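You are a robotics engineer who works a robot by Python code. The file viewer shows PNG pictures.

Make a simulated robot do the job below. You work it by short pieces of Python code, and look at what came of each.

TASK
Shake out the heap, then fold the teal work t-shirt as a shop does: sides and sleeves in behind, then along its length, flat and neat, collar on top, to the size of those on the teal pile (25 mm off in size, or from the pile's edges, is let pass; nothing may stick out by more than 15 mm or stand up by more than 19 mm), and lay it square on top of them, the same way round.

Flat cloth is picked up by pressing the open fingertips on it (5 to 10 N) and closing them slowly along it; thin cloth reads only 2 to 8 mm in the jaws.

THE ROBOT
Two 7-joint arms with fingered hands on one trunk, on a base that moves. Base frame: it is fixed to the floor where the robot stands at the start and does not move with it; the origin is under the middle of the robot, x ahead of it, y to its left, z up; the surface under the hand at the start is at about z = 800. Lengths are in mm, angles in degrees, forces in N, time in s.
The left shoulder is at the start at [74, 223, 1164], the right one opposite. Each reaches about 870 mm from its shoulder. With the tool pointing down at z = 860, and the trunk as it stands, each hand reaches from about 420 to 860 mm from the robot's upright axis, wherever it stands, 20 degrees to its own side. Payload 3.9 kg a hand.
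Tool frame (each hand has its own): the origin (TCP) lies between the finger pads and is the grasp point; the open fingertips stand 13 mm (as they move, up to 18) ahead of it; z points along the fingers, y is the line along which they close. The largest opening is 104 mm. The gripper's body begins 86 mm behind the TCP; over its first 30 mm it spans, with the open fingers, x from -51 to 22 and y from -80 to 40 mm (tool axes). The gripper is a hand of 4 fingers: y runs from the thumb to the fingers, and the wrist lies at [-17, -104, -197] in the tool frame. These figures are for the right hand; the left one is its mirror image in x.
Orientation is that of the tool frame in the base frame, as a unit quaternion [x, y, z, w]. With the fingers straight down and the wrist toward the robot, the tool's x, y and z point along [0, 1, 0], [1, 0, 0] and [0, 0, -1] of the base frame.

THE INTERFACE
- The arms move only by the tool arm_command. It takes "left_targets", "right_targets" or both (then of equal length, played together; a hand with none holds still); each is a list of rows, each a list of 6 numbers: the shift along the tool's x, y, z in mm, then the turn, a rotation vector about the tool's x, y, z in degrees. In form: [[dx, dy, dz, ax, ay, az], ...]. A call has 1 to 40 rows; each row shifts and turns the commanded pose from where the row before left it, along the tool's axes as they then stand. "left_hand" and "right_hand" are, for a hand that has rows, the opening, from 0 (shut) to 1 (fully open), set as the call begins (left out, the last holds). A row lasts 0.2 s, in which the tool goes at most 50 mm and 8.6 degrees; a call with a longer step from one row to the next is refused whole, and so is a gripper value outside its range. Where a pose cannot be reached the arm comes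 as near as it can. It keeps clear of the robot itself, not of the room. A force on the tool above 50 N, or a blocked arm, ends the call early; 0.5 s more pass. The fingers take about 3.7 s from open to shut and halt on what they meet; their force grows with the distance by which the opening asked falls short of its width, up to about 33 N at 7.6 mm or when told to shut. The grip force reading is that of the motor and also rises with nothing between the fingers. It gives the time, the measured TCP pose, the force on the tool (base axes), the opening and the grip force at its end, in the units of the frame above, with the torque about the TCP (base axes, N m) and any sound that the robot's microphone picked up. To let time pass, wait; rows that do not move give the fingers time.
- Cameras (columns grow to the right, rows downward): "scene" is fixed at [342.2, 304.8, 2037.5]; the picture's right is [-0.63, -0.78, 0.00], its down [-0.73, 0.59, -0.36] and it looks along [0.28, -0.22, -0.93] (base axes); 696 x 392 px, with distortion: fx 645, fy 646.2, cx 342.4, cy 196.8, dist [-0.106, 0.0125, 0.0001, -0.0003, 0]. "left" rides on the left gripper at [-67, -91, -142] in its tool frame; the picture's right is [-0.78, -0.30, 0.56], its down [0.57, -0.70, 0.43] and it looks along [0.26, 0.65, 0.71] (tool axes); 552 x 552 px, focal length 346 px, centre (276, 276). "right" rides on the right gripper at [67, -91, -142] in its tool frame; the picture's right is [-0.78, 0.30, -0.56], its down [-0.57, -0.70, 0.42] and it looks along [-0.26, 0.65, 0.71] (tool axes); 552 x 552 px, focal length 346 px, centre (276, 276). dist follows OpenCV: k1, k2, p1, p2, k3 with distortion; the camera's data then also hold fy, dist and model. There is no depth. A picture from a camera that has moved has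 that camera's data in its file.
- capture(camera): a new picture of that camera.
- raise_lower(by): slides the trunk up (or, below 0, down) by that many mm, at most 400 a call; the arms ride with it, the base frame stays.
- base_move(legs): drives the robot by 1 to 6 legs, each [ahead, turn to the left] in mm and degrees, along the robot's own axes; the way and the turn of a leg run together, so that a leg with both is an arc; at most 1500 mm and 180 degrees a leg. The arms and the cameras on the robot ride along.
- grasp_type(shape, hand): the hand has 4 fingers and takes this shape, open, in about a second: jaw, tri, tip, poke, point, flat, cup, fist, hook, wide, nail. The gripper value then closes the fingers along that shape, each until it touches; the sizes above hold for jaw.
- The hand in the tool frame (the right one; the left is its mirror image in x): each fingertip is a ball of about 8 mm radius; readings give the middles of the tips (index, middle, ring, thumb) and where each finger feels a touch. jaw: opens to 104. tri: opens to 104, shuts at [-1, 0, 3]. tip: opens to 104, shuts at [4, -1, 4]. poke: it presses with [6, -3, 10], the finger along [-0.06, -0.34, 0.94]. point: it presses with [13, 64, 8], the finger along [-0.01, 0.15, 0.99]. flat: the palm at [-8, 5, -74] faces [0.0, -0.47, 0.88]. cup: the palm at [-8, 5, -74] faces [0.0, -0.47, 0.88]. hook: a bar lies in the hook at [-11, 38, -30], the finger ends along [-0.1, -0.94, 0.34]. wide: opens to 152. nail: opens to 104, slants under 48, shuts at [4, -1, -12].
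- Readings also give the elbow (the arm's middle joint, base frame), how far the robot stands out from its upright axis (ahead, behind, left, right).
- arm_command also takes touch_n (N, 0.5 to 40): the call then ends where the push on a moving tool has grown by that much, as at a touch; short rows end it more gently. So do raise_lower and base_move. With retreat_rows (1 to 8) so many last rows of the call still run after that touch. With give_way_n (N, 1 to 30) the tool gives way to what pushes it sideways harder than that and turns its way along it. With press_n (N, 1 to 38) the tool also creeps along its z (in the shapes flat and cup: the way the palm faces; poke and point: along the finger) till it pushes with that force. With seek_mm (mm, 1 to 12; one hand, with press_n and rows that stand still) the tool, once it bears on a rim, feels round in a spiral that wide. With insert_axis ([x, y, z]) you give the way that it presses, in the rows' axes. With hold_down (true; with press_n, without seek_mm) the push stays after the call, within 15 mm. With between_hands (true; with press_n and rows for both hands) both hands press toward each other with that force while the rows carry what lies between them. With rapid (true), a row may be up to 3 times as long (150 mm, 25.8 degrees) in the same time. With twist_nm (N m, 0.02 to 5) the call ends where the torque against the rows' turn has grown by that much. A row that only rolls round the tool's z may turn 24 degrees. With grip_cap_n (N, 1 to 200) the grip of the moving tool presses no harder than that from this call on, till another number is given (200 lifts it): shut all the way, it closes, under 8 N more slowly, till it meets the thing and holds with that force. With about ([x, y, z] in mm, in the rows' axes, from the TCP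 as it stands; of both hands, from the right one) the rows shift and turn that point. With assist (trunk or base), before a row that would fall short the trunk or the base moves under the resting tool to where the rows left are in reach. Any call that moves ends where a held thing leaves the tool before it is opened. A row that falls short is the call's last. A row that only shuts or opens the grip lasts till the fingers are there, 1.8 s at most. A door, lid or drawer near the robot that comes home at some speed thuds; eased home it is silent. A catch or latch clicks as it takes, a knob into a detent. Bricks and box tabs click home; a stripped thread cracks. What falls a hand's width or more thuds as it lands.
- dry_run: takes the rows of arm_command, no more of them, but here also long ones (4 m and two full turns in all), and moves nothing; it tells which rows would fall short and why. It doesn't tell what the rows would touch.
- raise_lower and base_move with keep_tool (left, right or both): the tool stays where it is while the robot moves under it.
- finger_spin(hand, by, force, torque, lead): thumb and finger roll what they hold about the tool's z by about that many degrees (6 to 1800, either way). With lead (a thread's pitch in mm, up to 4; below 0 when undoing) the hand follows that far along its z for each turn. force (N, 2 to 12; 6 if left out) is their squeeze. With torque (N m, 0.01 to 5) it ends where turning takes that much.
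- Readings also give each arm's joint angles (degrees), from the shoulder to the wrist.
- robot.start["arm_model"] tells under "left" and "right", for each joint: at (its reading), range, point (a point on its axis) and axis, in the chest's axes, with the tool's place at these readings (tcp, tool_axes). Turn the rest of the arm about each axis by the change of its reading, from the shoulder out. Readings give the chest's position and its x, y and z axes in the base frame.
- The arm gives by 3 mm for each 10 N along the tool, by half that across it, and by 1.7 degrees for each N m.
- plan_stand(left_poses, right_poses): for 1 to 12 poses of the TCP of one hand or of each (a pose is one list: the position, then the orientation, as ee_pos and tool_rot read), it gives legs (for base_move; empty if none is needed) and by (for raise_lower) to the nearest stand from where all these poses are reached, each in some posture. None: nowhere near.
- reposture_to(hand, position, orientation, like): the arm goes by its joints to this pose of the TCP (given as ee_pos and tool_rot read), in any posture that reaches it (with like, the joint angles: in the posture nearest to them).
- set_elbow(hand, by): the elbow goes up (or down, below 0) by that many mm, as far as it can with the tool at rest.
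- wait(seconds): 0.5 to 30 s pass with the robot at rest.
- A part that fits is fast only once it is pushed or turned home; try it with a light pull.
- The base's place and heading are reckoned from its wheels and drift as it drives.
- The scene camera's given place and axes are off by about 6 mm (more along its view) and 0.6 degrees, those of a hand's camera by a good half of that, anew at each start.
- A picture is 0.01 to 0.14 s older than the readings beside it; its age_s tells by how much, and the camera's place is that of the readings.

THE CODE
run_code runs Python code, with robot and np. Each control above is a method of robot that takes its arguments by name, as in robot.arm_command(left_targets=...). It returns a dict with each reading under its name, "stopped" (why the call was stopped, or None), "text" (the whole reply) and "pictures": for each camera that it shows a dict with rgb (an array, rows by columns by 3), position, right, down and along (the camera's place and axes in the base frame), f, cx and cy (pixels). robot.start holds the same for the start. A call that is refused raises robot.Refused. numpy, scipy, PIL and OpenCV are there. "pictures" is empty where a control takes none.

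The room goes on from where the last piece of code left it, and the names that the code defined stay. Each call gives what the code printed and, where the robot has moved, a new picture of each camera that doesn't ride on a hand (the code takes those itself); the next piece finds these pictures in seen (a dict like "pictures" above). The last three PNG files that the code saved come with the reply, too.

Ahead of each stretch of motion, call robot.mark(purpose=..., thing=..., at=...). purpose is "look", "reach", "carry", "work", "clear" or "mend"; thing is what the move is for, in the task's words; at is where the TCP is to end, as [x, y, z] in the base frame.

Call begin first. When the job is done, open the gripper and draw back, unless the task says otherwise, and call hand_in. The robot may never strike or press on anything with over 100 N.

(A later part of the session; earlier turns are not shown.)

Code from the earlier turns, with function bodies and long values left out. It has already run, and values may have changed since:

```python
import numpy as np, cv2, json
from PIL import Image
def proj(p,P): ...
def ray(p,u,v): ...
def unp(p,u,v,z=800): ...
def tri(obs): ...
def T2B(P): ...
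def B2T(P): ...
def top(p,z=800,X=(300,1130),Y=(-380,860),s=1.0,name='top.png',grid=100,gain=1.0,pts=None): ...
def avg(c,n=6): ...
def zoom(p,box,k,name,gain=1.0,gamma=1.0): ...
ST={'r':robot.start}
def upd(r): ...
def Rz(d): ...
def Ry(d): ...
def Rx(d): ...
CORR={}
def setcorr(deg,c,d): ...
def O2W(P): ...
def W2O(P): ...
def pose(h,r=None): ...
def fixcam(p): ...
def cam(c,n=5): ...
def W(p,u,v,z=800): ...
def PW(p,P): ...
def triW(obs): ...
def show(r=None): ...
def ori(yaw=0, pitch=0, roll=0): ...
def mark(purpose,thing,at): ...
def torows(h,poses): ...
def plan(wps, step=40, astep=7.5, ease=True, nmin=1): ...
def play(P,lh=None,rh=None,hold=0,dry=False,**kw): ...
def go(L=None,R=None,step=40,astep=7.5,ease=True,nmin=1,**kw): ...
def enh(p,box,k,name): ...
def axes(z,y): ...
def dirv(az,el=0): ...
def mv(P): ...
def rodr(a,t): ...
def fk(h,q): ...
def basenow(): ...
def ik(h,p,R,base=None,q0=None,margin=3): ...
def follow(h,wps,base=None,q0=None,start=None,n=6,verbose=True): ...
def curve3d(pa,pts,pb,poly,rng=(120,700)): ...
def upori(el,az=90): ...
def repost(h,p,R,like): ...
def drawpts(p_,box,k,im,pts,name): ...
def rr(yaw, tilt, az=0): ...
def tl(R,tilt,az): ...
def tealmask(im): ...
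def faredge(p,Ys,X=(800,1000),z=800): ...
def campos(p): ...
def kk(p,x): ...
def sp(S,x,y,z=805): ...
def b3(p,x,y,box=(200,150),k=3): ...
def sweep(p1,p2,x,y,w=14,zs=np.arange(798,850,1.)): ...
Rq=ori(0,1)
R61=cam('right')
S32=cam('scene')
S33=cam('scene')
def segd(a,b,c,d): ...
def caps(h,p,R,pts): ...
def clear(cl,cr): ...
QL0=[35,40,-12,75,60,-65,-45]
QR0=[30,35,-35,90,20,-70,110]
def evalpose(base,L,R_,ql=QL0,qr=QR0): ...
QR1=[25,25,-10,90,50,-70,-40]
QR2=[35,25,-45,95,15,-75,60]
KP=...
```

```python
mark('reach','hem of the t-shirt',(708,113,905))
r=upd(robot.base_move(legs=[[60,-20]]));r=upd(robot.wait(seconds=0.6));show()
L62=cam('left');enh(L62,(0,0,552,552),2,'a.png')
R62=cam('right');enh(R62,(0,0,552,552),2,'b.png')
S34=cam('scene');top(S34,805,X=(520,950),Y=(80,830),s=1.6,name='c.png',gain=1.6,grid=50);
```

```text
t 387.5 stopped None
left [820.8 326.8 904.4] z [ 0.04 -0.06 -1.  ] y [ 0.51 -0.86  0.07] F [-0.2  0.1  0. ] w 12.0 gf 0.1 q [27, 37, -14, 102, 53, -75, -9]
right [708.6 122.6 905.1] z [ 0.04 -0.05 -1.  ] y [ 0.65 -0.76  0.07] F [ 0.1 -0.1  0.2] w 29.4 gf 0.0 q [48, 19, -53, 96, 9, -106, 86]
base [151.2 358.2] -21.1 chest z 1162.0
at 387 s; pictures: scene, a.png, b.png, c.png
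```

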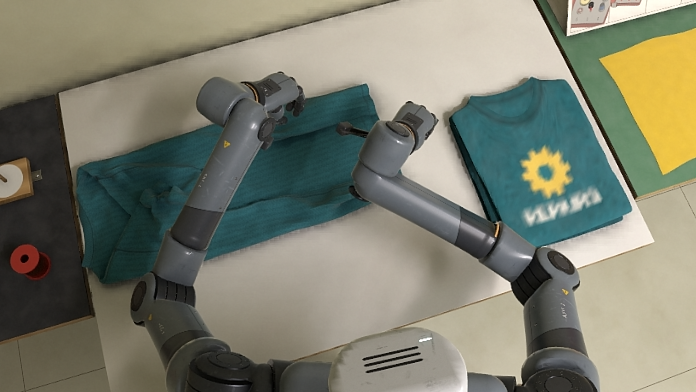

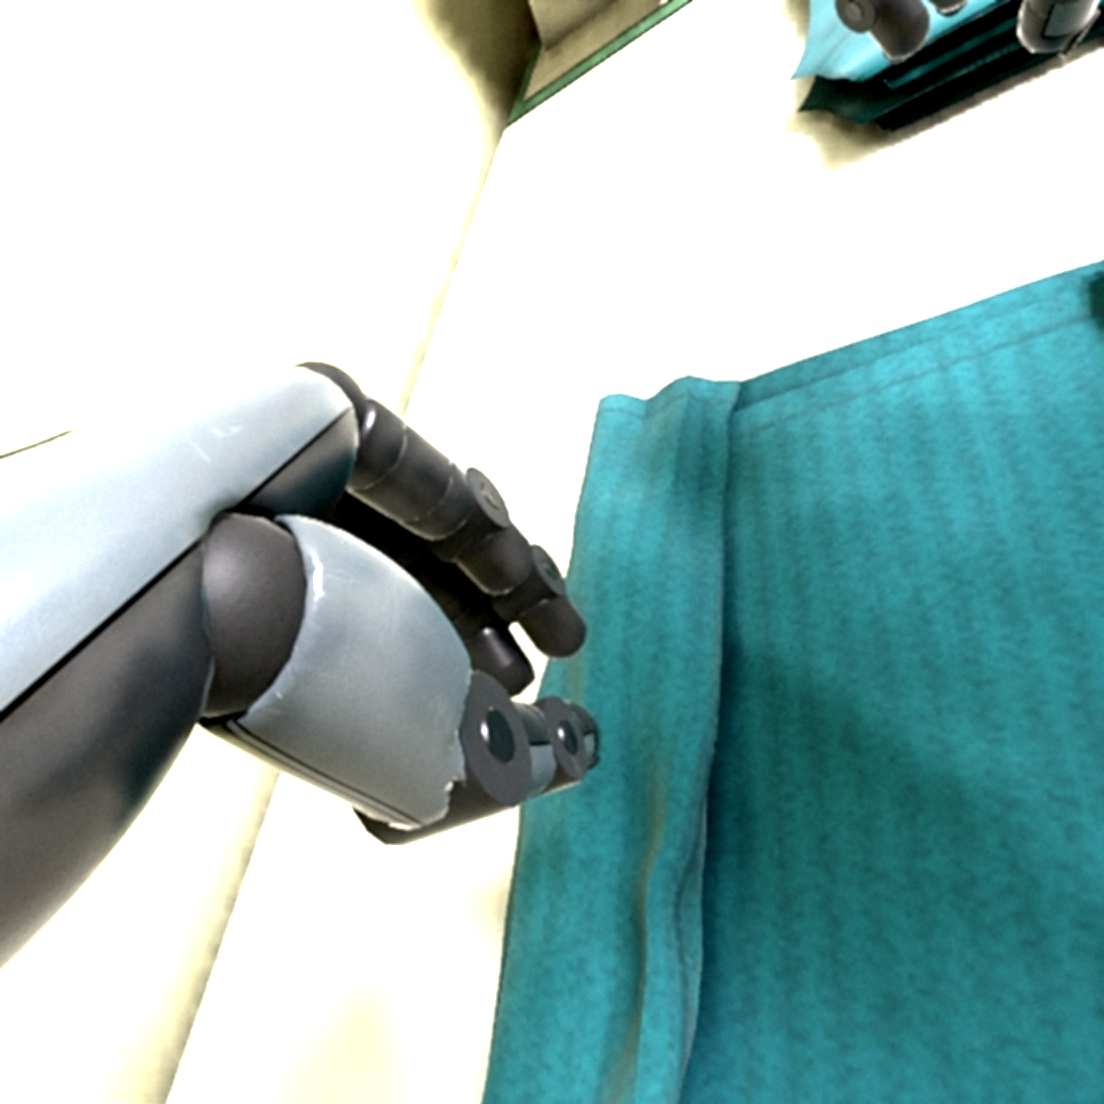

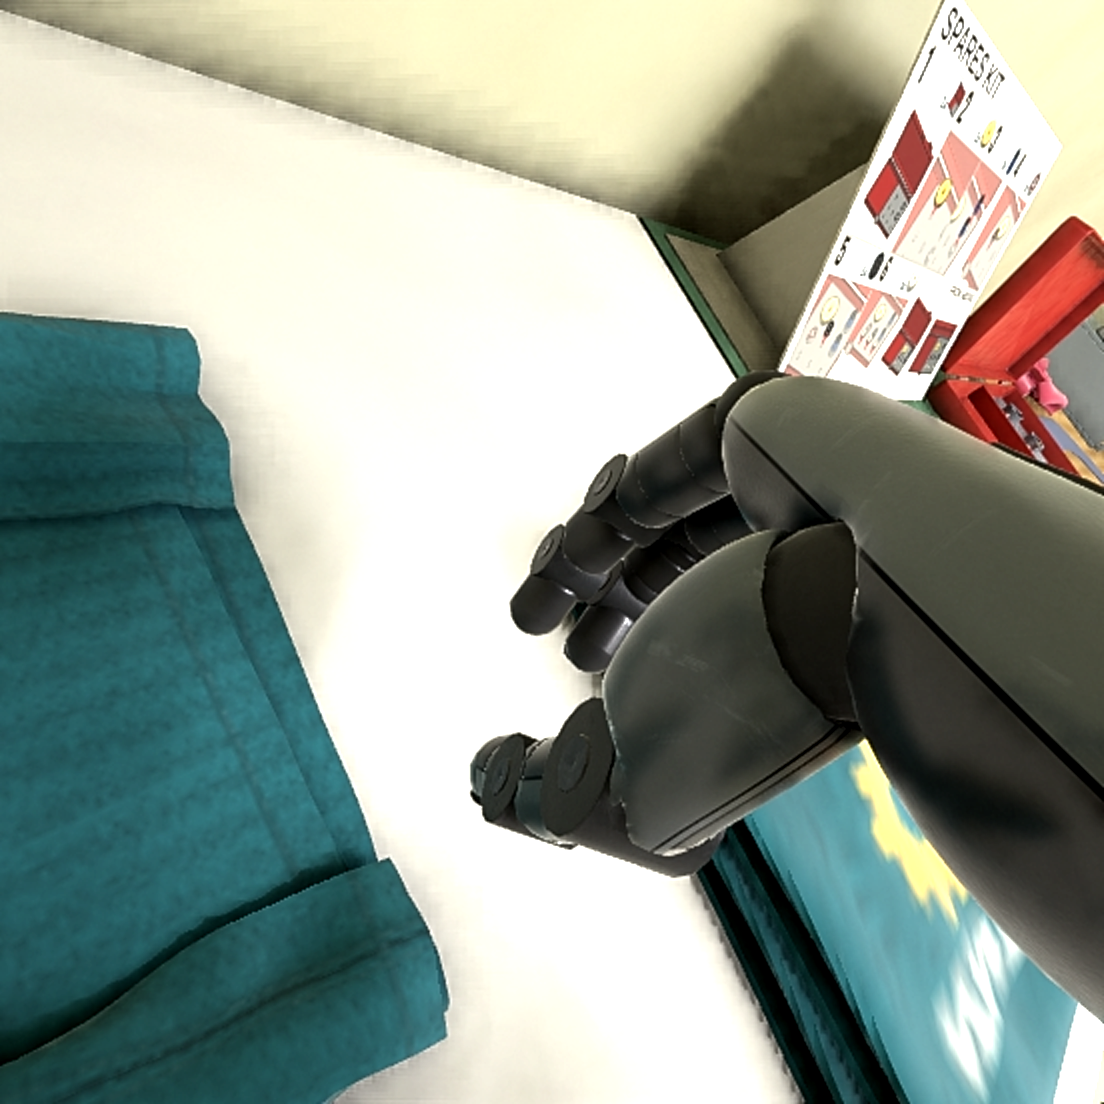

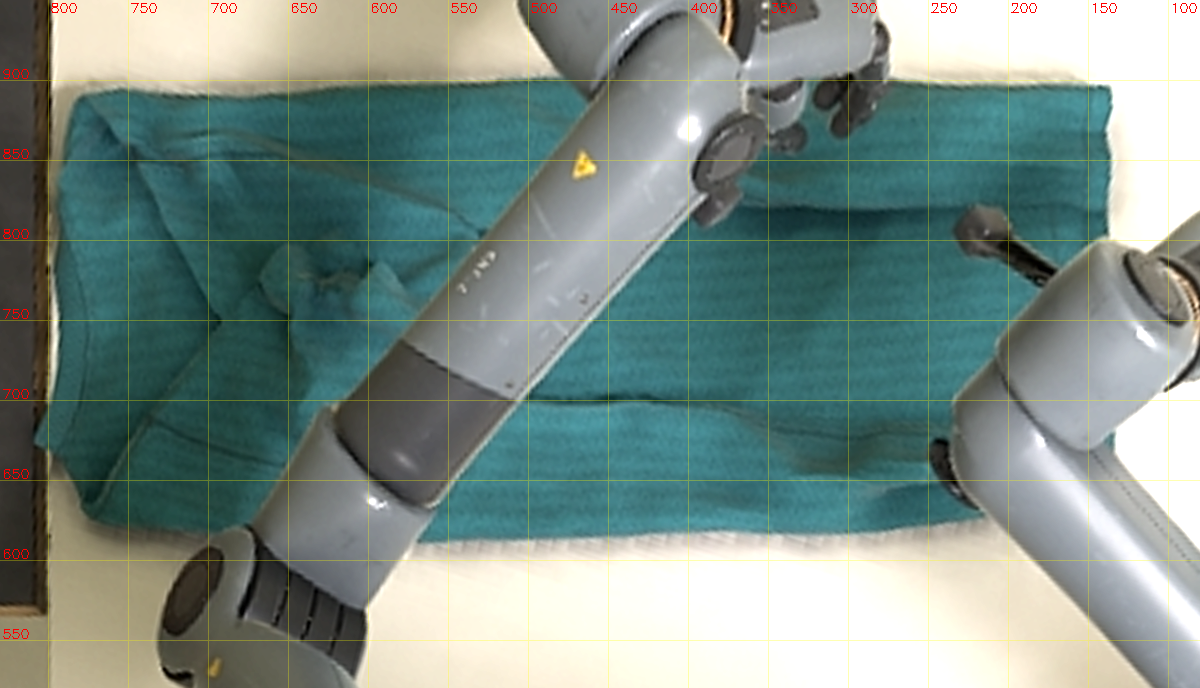

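```python
import inspect
show()
print(CORR)
```

```text
t 387.5 stopped None
left [820.8 326.8 904.4] z [ 0.04 -0.06 -1.  ] y [ 0.51 -0.86  0.07] F [-0.2  0.1  0. ] w 12.0 gf 0.1 q [27, 37, -14, 102, 53, -75, -9]
right [708.6 122.6 905.1] z [ 0.04 -0.05 -1.  ] y [ 0.65 -0.76  0.07] F [ 0.1 -0.1  0.2] w 29.4 gf 0.0 q [48, 19, -53, 96, 9, -106, 86]
base [151.2 358.2] -21.1 chest z 1162.0
{'R': array([[ 0.99994517,  0.01047178,  0.        ],
       [-0.01047178,  0.99994517, -0.        ],
       [-0.        ,  0.        ,  1.        ]]), 't': array([-17.81326342, -12.20975678,   0.        ])}
at 387 s; pictures: none, as the robot has not moved
```

```python
S=cam('scene');L=cam('left');Rr=cam('right')
top(S,803,(350,1130),(-380,880),1.0,'a.png',gain=1.3)
a=top(L,803,(500,1130),(-350,400),1.0,None,gain=1.3,grid=50)
b=top(Rr,803,(500,1130),(-350,400),1.0,None,gain=1.3,grid=50)
Image.fromarray(np.hstack([a,b])).save('b.png')
Image.fromarray(np.hstack([L['rgb'],Rr['rgb']])).resize((1656,828)).save('c.png')
```

```text
at 387 s; pictures: a.png, b.png, c.png
```

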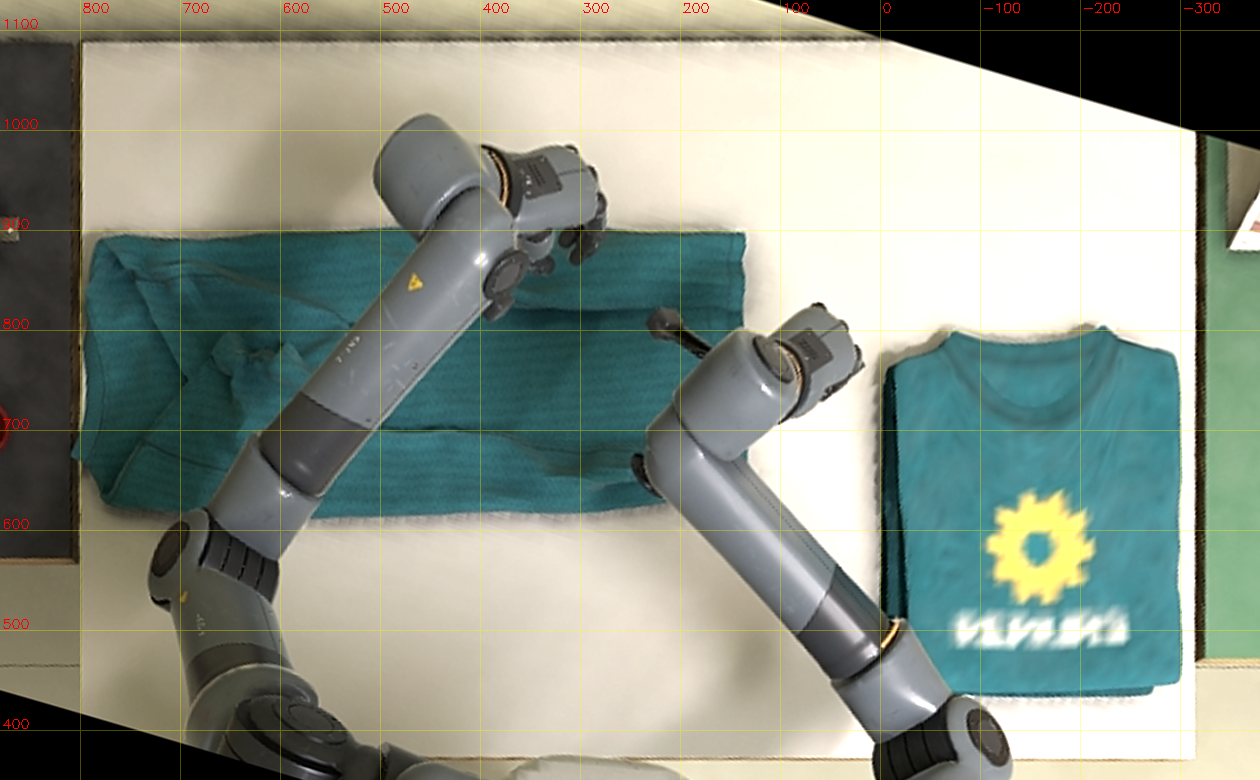

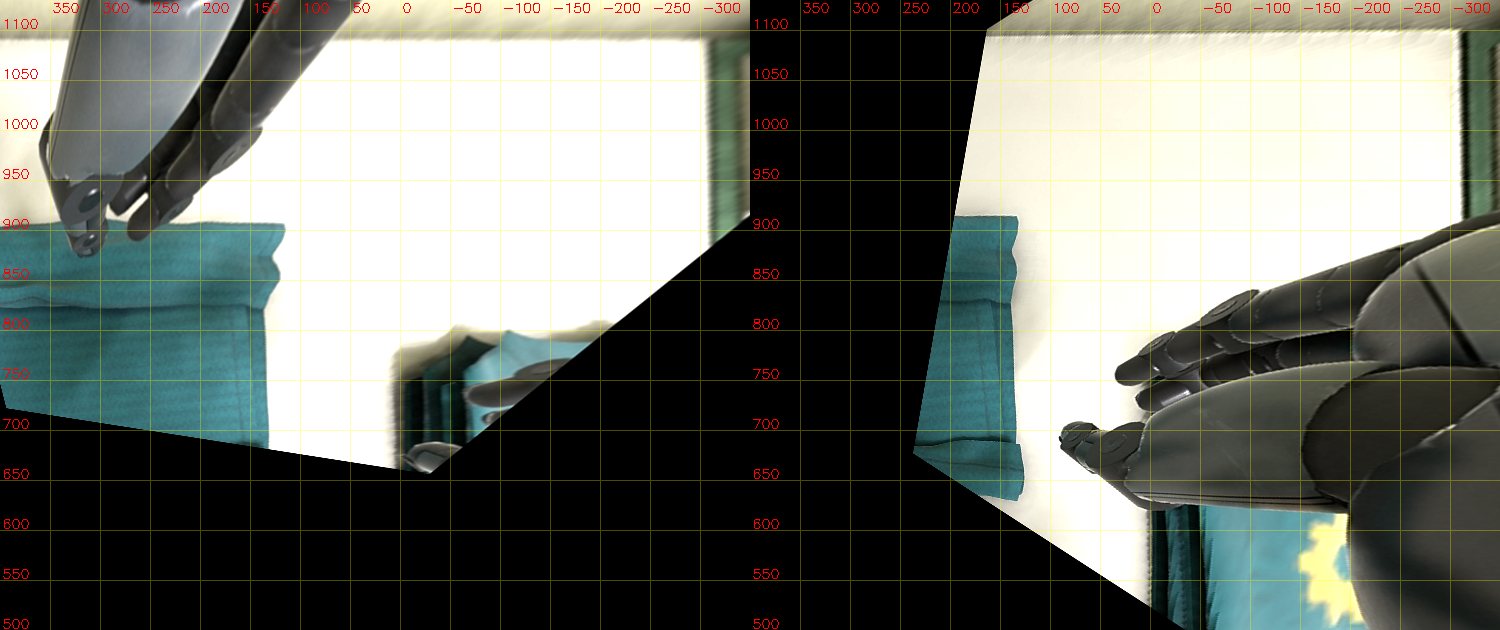

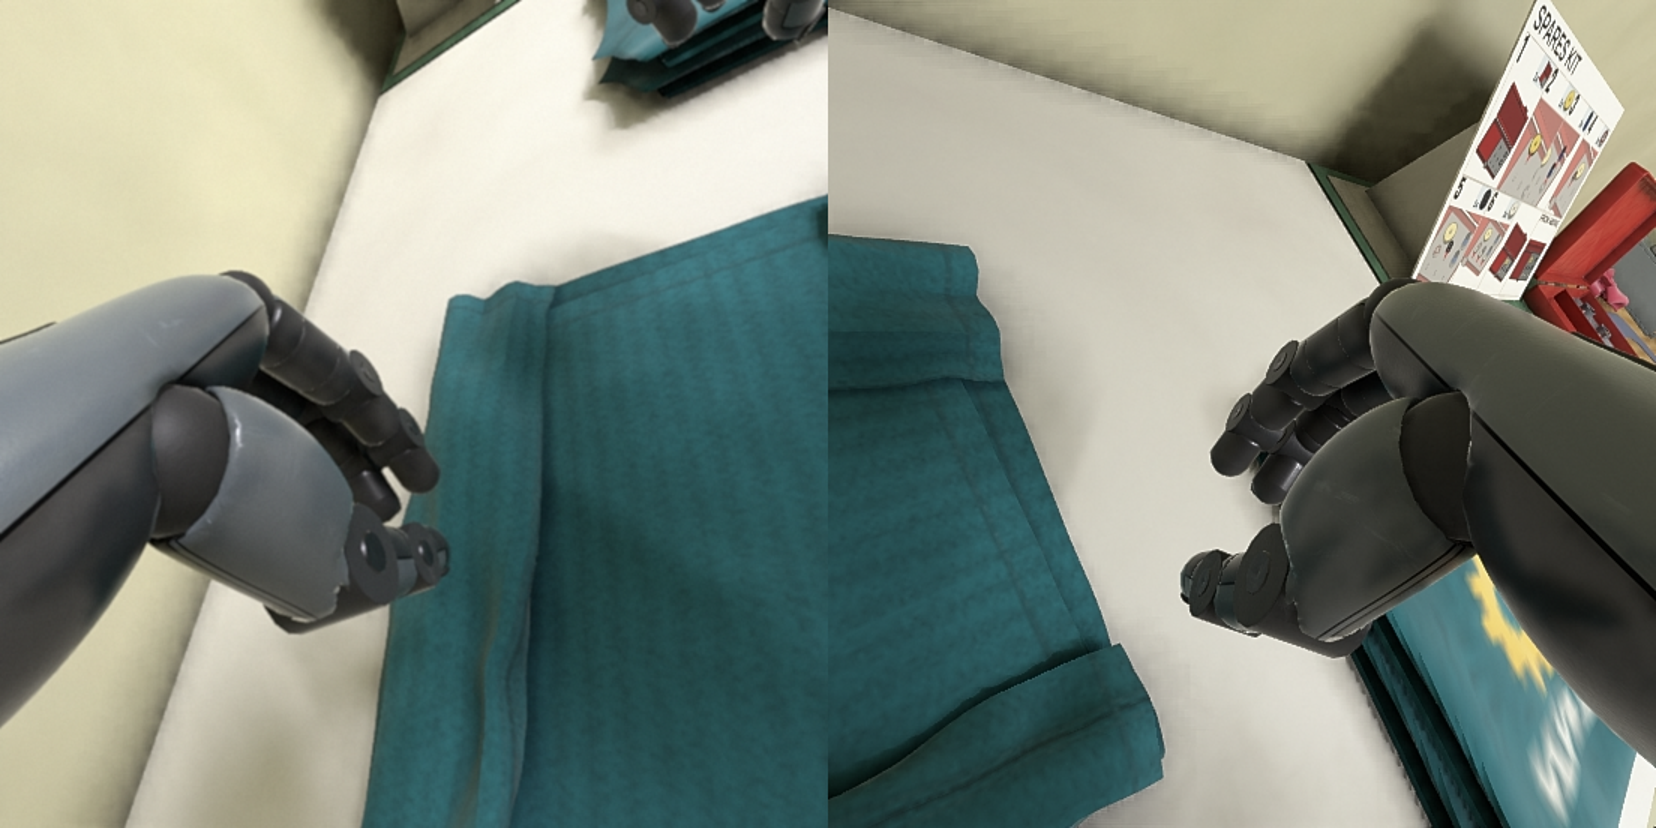

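```python
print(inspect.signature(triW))
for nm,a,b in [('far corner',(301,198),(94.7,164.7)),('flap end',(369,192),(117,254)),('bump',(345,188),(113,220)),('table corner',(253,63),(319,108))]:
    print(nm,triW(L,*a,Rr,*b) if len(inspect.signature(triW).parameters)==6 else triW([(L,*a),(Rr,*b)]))
for uv in [(223,517),(224,500),(194,430),(188,431)]:
    print(uv,W(Rr,*uv,803).round(),W(Rr,*uv,812).round())
enh(L,(270,160,400,290),6,'a.png');enh(Rr,(120,400,270,552),6,'b.png');enh(Rr,(40,140,170,290),6,'c.png')
```

```text
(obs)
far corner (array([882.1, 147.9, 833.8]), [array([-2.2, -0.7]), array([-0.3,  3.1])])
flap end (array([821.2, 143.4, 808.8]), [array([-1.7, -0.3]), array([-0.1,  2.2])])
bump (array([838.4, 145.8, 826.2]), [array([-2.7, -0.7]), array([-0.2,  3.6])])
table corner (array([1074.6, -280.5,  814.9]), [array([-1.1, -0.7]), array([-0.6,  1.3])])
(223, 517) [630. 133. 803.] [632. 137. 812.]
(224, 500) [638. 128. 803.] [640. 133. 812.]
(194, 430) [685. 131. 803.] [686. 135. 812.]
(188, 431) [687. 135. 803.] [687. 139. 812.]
at 387 s; pictures: a.png, b.png, c.png
```

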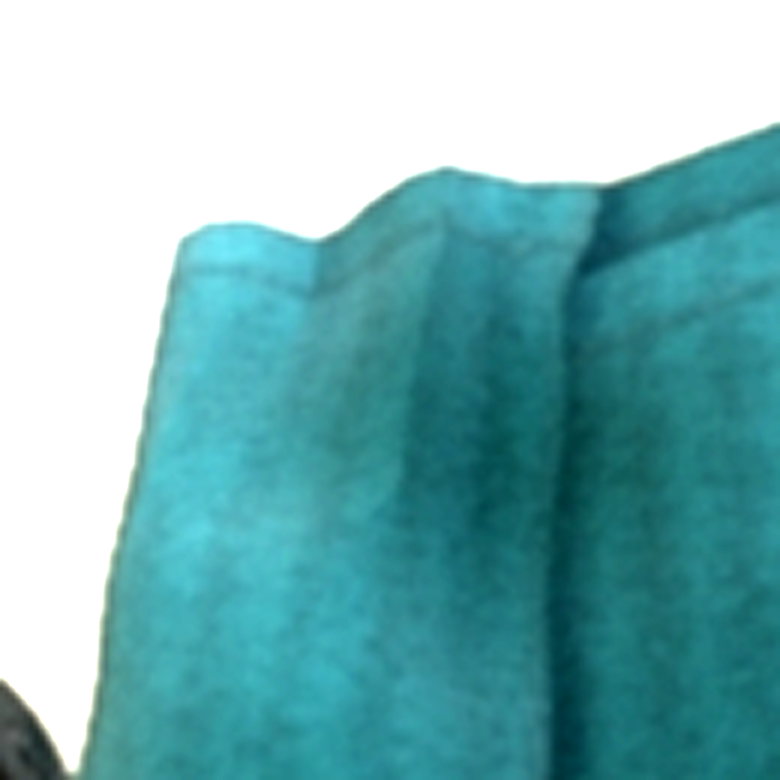

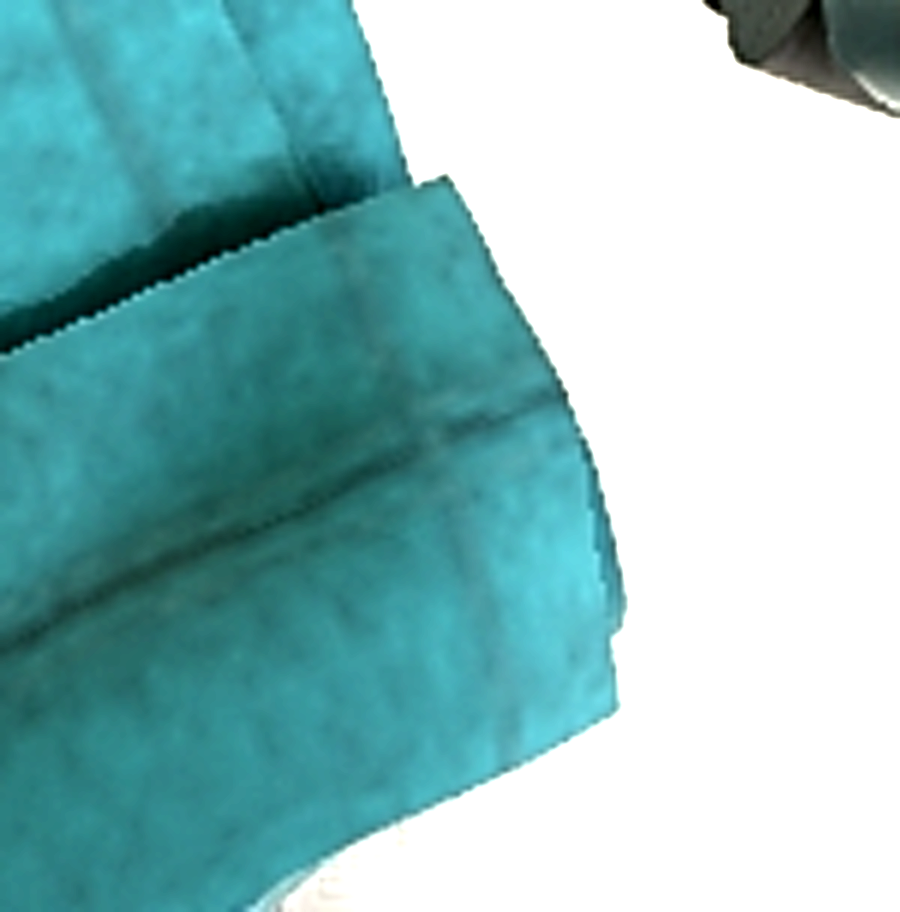

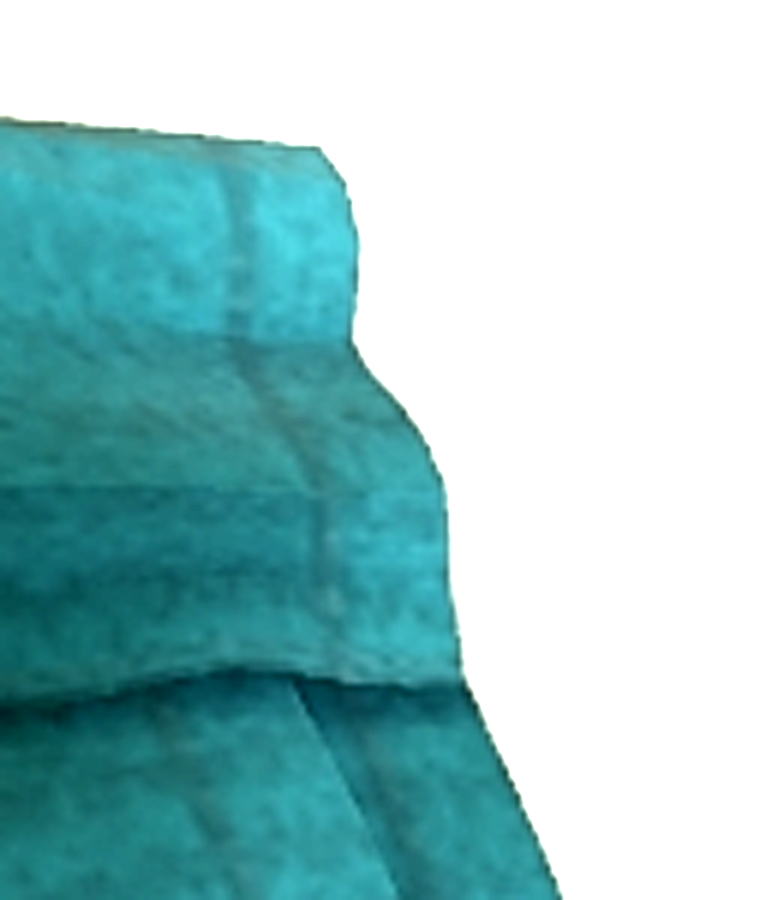

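```python
RL=tl(ori(-66,-3),15,24);RR_=ori(62,6)
mark('reach','hem corners of the teal t-shirt',(868,156,850))
P=plan({'left':[((850,225,895),tl(ori(-63,0),9,24)),((868,156,852),RL)],'right':[((680,135,890),ori(10,5)),((654,147,850),RR_)]})
d=play(P,dry=True)
if 'every row' in d['text']:
    r=play(P,lh=0.40,rh=0.37,hold=1);show()
    L63=cam('left');R63=cam('right')
    Image.fromarray(np.hstack([L63['rgb'],R63['rgb']])).resize((1656,828)).save('c.png')
    print({k:v for k,v in r.items() if 'tip' in k or 'touch' in k})
```

```text
every row is in reach
left fingertips at the last pose, as now bent (base frame): [[882.0, -170.0, 845.0], [901.0, -169.0, 850.0], [919.0, -169.0, 859.0], [888.0, -142.0, 850.0]]
right fingertips at the last pose, as now bent (base frame): [[695.0, -67.0, 848.0], [709.0, -82.0, 848.0], [722.0, -98.0, 852.0], [668.0, -104.0, 845.0]]
t 391.2 stopped None
left [868.1 156.8 852. ] z [ 0.21  0.16 -0.96] y [ 0.42 -0.91 -0.06] F [ 0.1  0.4 -0.2] w 41.8 gf 0.1 q [52, 18, -38, 66, 36, -63, -9]
right [654.1 148.2 850.3] z [ 0.05  0.09 -0.99] y [0.46 0.88 0.11] F [-0.2 -0.3  0.6] w 38.0 gf 0.1 q [46, 46, -52, 104, 86, -56, -31]
base [151.2 358.2] -21.1 chest z 1161.7
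{'left_fingertips': [[-9.2, 28.0, 4.3], [10.8, 29.0, 3.8], [32.6, 29.2, 0.4], [0.1, -29.9, 2.5]], 'right_fingertips': [[9.3, 26.4, 3.2], [-11.5, 26.4, 3.5], [-31.3, 26.9, -0.3], [0.1, -28.0, 3.0]]}
at 391 s; pictures: scene, c.png
```

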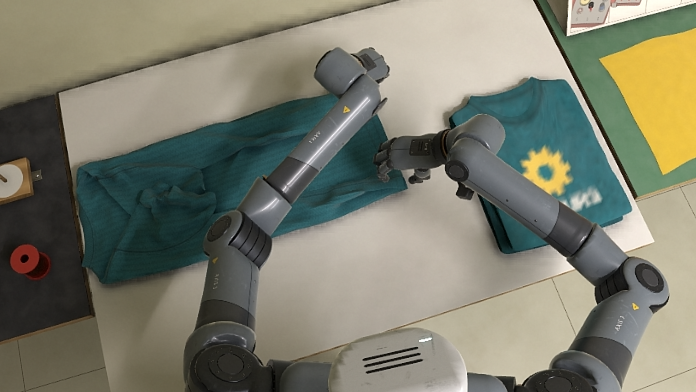

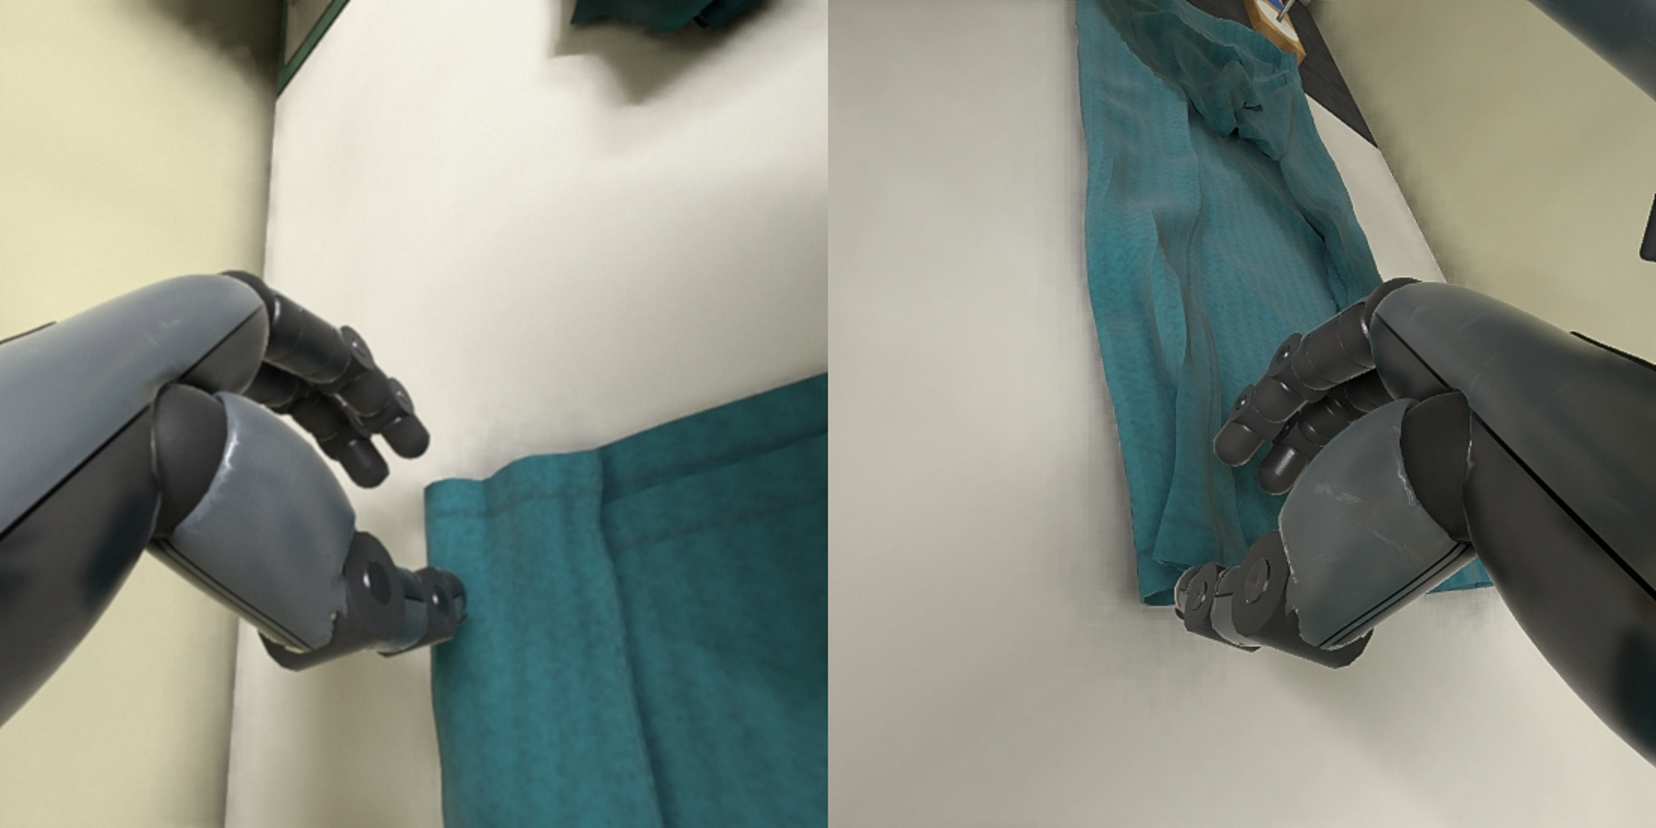

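```python
enh(R63,(150,280,330,440),6,'a.png');enh(R63,(150,0,400,240),4,'b.png')
print(triW([(L63,284,325),(L,301,198)]))
print(triW([(L63,400,299),(L,369,192)]))
print(triW([(L63,355,304),(L,345,188)]))
for uv in [(210,402),(217,373),(230,402),(435,390)]: print(uv,[W(R63,*uv,z).round() for z in (802,812,822)])
print(triW([(R63,210,402),(Rr,223,517)]))
print(triW([(R63,217,373),(Rr,224,505)]))
def tipsW(h):
    p,R=pose(h);return (p+np.array(ST['r'][h+'_fingertips'])@R.T).round(1)
print(tipsW('left'));print(tipsW('right'))
```

```text
(array([887. , 139.7, 825.1]), [array([1. , 0.1]), array([-0.6, -0.2])])
(array([822.9, 135.5, 799.8]), [array([-1.3,  0.2]), array([ 0.7, -0. ])])
(array([841.5, 136.2, 815.4]), [array([-0.4,  0.1]), array([0.2, 0. ])])
(210, 402) [array([641., 132., 802.]), array([636., 129., 812.]), array([631., 127., 822.])]
(217, 373) [array([647., 149., 802.]), array([641., 145., 812.]), array([636., 142., 822.])]
(230, 402) [array([654., 132., 802.]), array([648., 129., 812.]), array([642., 127., 822.])]
(435, 390) [array([885., 142., 802.]), array([866., 139., 812.]), array([848., 136., 822.])]
(array([634.2, 132.8, 809.7]), [array([-5.4, -5.4]), array([ 2.7, -7.4])])
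(array([638.1, 140.3, 821.4]), [array([3.6, 3.3]), array([-1.6,  5. ])])
[[872.6 128.5 843.9]
 [890.6 135.4 849.5]
 [909.2 143.2 858.3]
 [856.2 184.3 851.3]]
[[658.2 176.  849.9]
 [676.7 166.4 849.6]
 [694.3 157.3 853.5]
 [641.3 123.8 844.4]]
at 391 s; pictures: a.png, b.png
```

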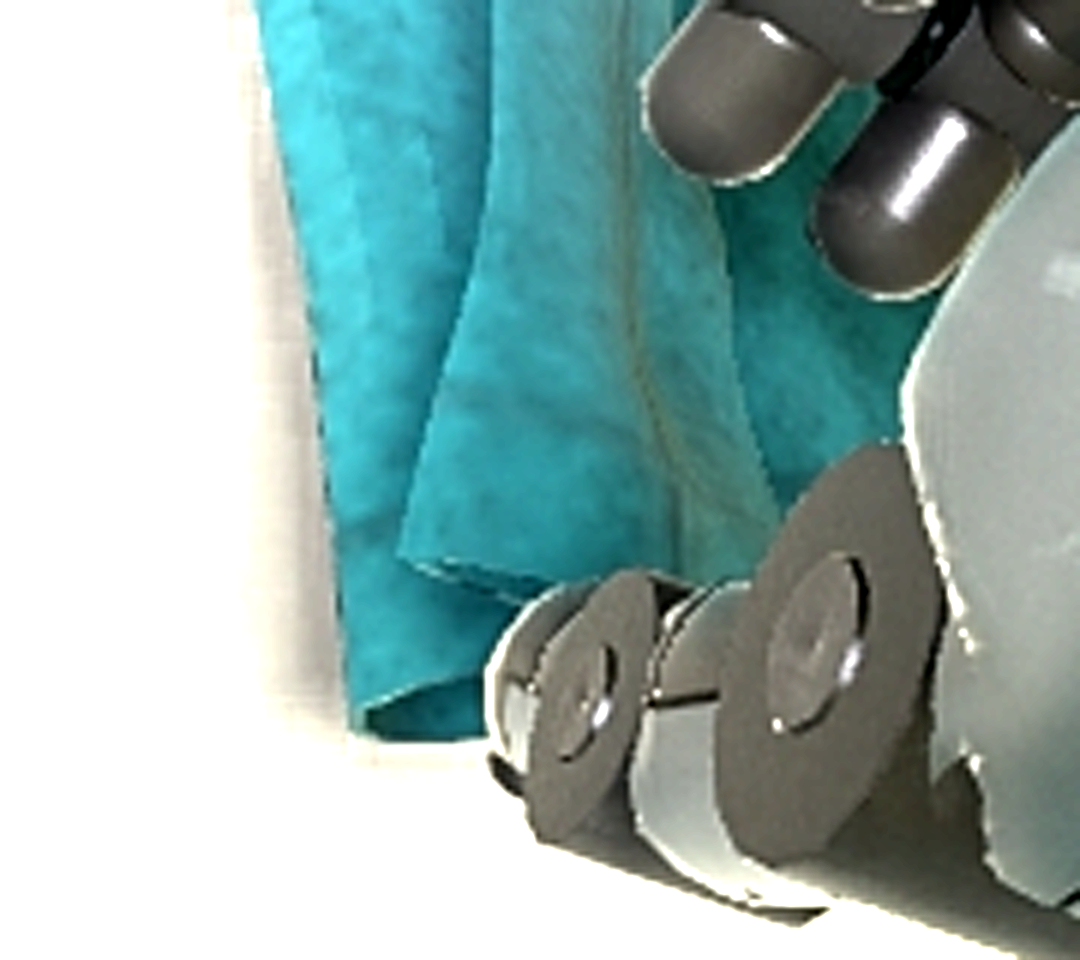

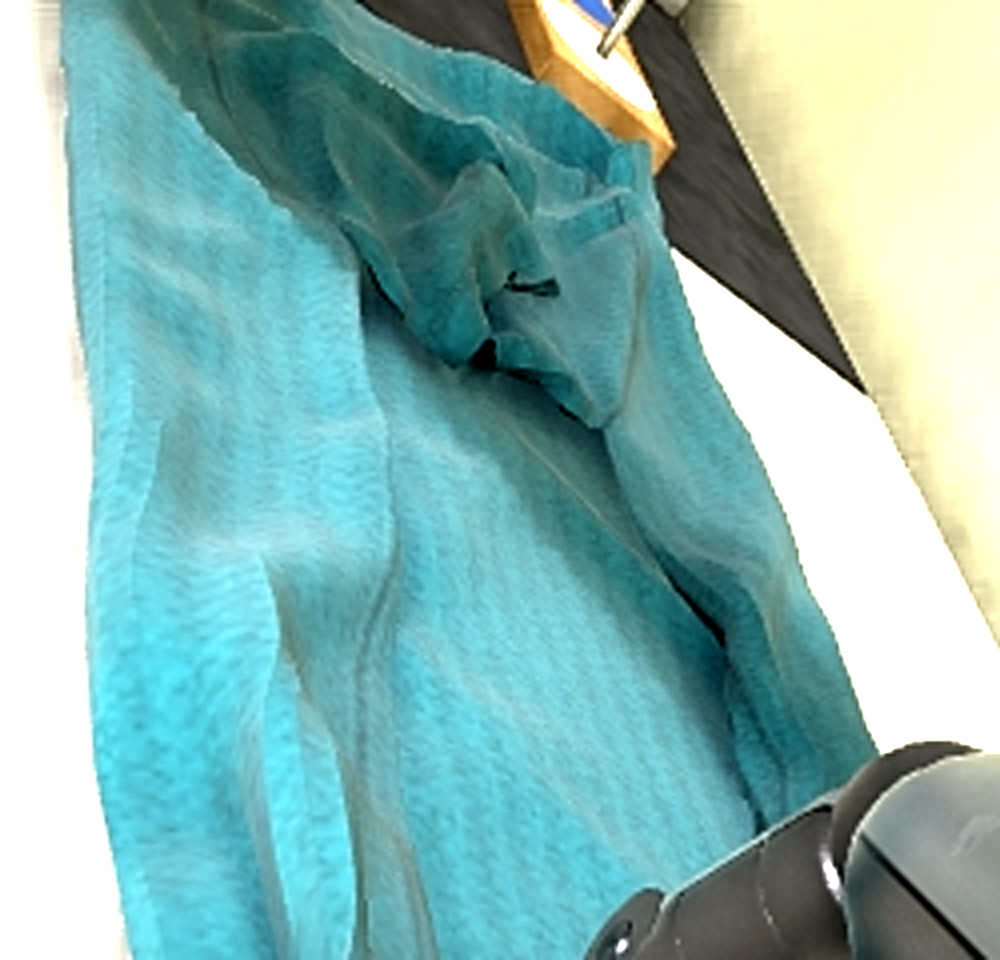

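```python
mark('reach','hem corners of the teal t-shirt',(862,151,815))
r=go(L=[((862,151,832),RL),((862,151,815.5),RL)],R=[((660,142,833),RR_),((660,142,818),RR_)],step=12,touch_n=8,hold=2);show()
print(tipsW('left'));print(tipsW('right'))
L64=cam('left');R64=cam('right')
enh(L64,(200,230,420,450),4,'a.png');enh(R64,(150,230,370,450),4,'b.png')
print([l for l in r['text'].split('\n') if 'touch' in l.lower()])
```

```text
t 393.3 stopped None
left [862.1 150.8 815.6] z [ 0.22  0.15 -0.96] y [ 0.42 -0.91 -0.05] F [0.1 0.4 0.4] w 42.0 gf 0.1 q [50, 16, -39, 63, 34, -58, -9]
right [660.1 141.7 817.9] z [ 0.05  0.09 -0.99] y [0.47 0.88 0.1 ] F [-0.1 -0.   0.9] w 38.0 gf 0.1 q [45, 44, -53, 99, 85, -54, -35]
base [151.2 358.2] -21.1 chest z 1161.7
[[866.6 122.4 807.8]
 [884.6 129.3 813.4]
 [903.1 137.2 822.3]
 [850.1 178.3 814.6]]
[[664.6 169.5 817.4]
 [682.9 159.6 817.2]
 [700.4 150.3 821. ]
 [647.  117.5 812. ]]
[]
at 393 s; pictures: scene, a.png, b.png
```

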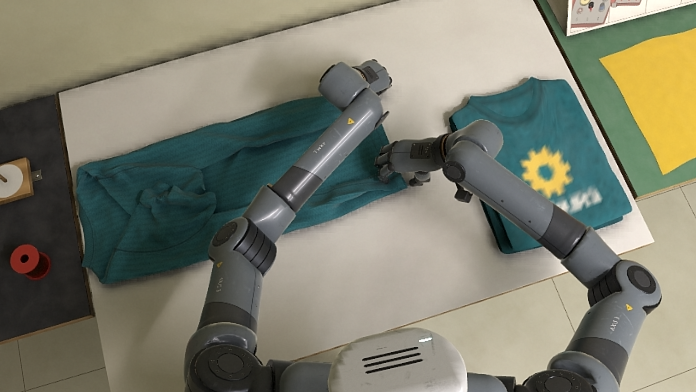

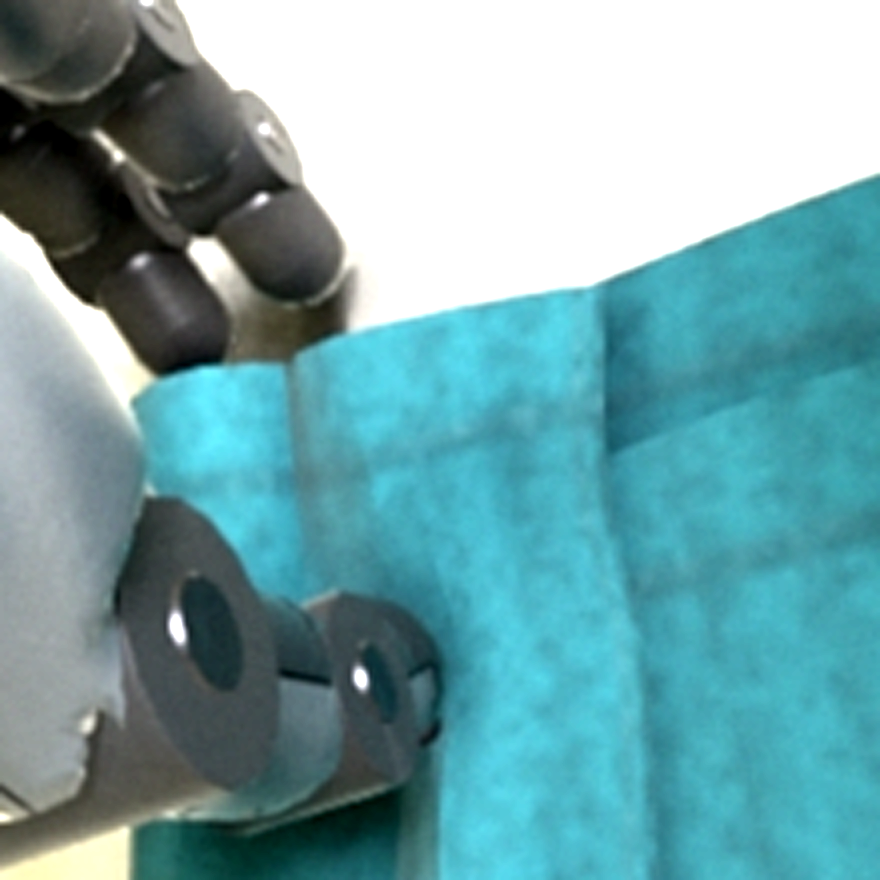

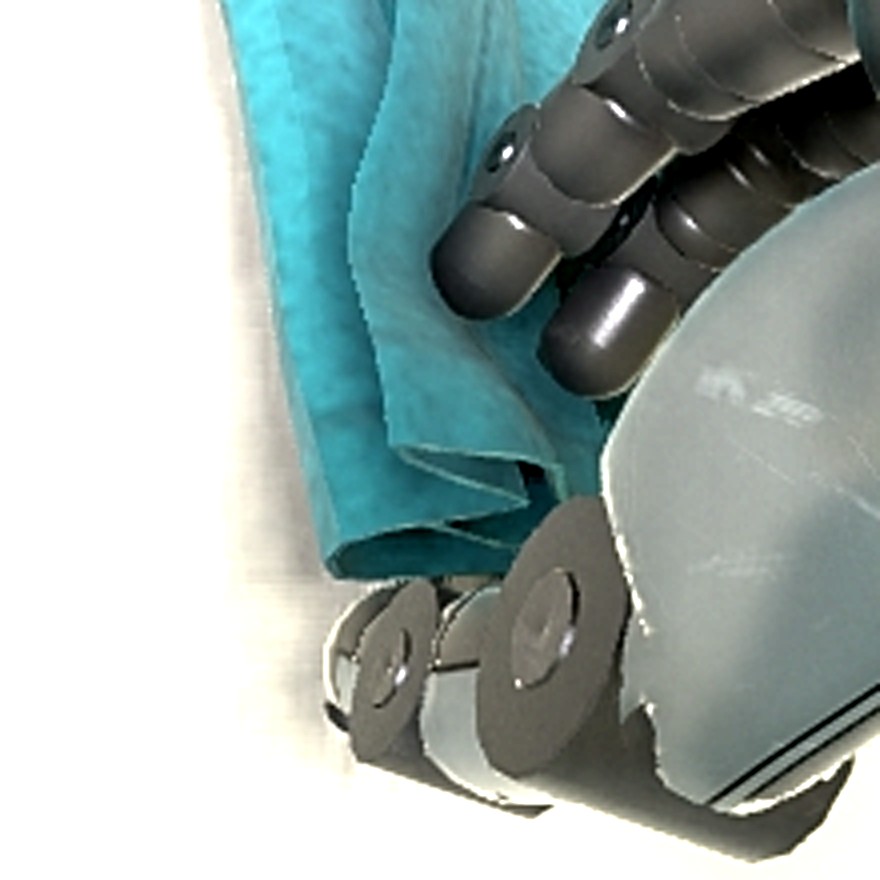

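```python
mark('work','hem corners of the teal t-shirt',(858,160,813))
pL=np.array([862,151,815.5]);pR=np.array([660,142,818.])
dL=-dirv(-66);dR=dirv(62)
P={'left':[(pL+dL*11*s+[0,0,-1.5-1.0*s],RL) for s in np.linspace(0.05,1,8)],'right':[(pR+dR*11*s+[0,0,-1.0-2.0*s],RR_) for s in np.linspace(0.05,1,8)]}
r=play(P,lh=0,rh=0,hold=4);show()
print(r['left_fingertips'],r['right_fingertips'])
L65=cam('left');R65=cam('right')
enh(L65,(200,230,420,450),4,'a.png');enh(R65,(150,230,370,450),4,'b.png')
```

```text
t 396.0 stopped None
left [857.6 161.3 813.4] z [ 0.22  0.15 -0.96] y [ 0.42 -0.91 -0.04] F [-0.4 -0.7  1.7] w 0.0 gf 32.7 q [48, 18, -39, 66, 33, -59, -9]
right [664.8 152.  815.7] z [ 0.05  0.09 -0.99] y [0.47 0.88 0.11] F [0.2 0.4 2.3] w 0.0 gf 32.5 q [46, 42, -54, 98, 84, -54, -34]
base [151.2 358.2] -21.1 chest z 1161.7
[[-7.6, 4.9, 4.4], [11.0, 6.1, 5.2], [29.8, 1.6, 1.3], [2.0, -7.7, 3.2]] [[7.6, 1.9, 3.7], [-11.9, 3.3, 4.7], [-28.5, 0.0, 1.9], [-3.9, -9.2, 4.3]]
at 396 s; pictures: scene, a.png, b.png
```

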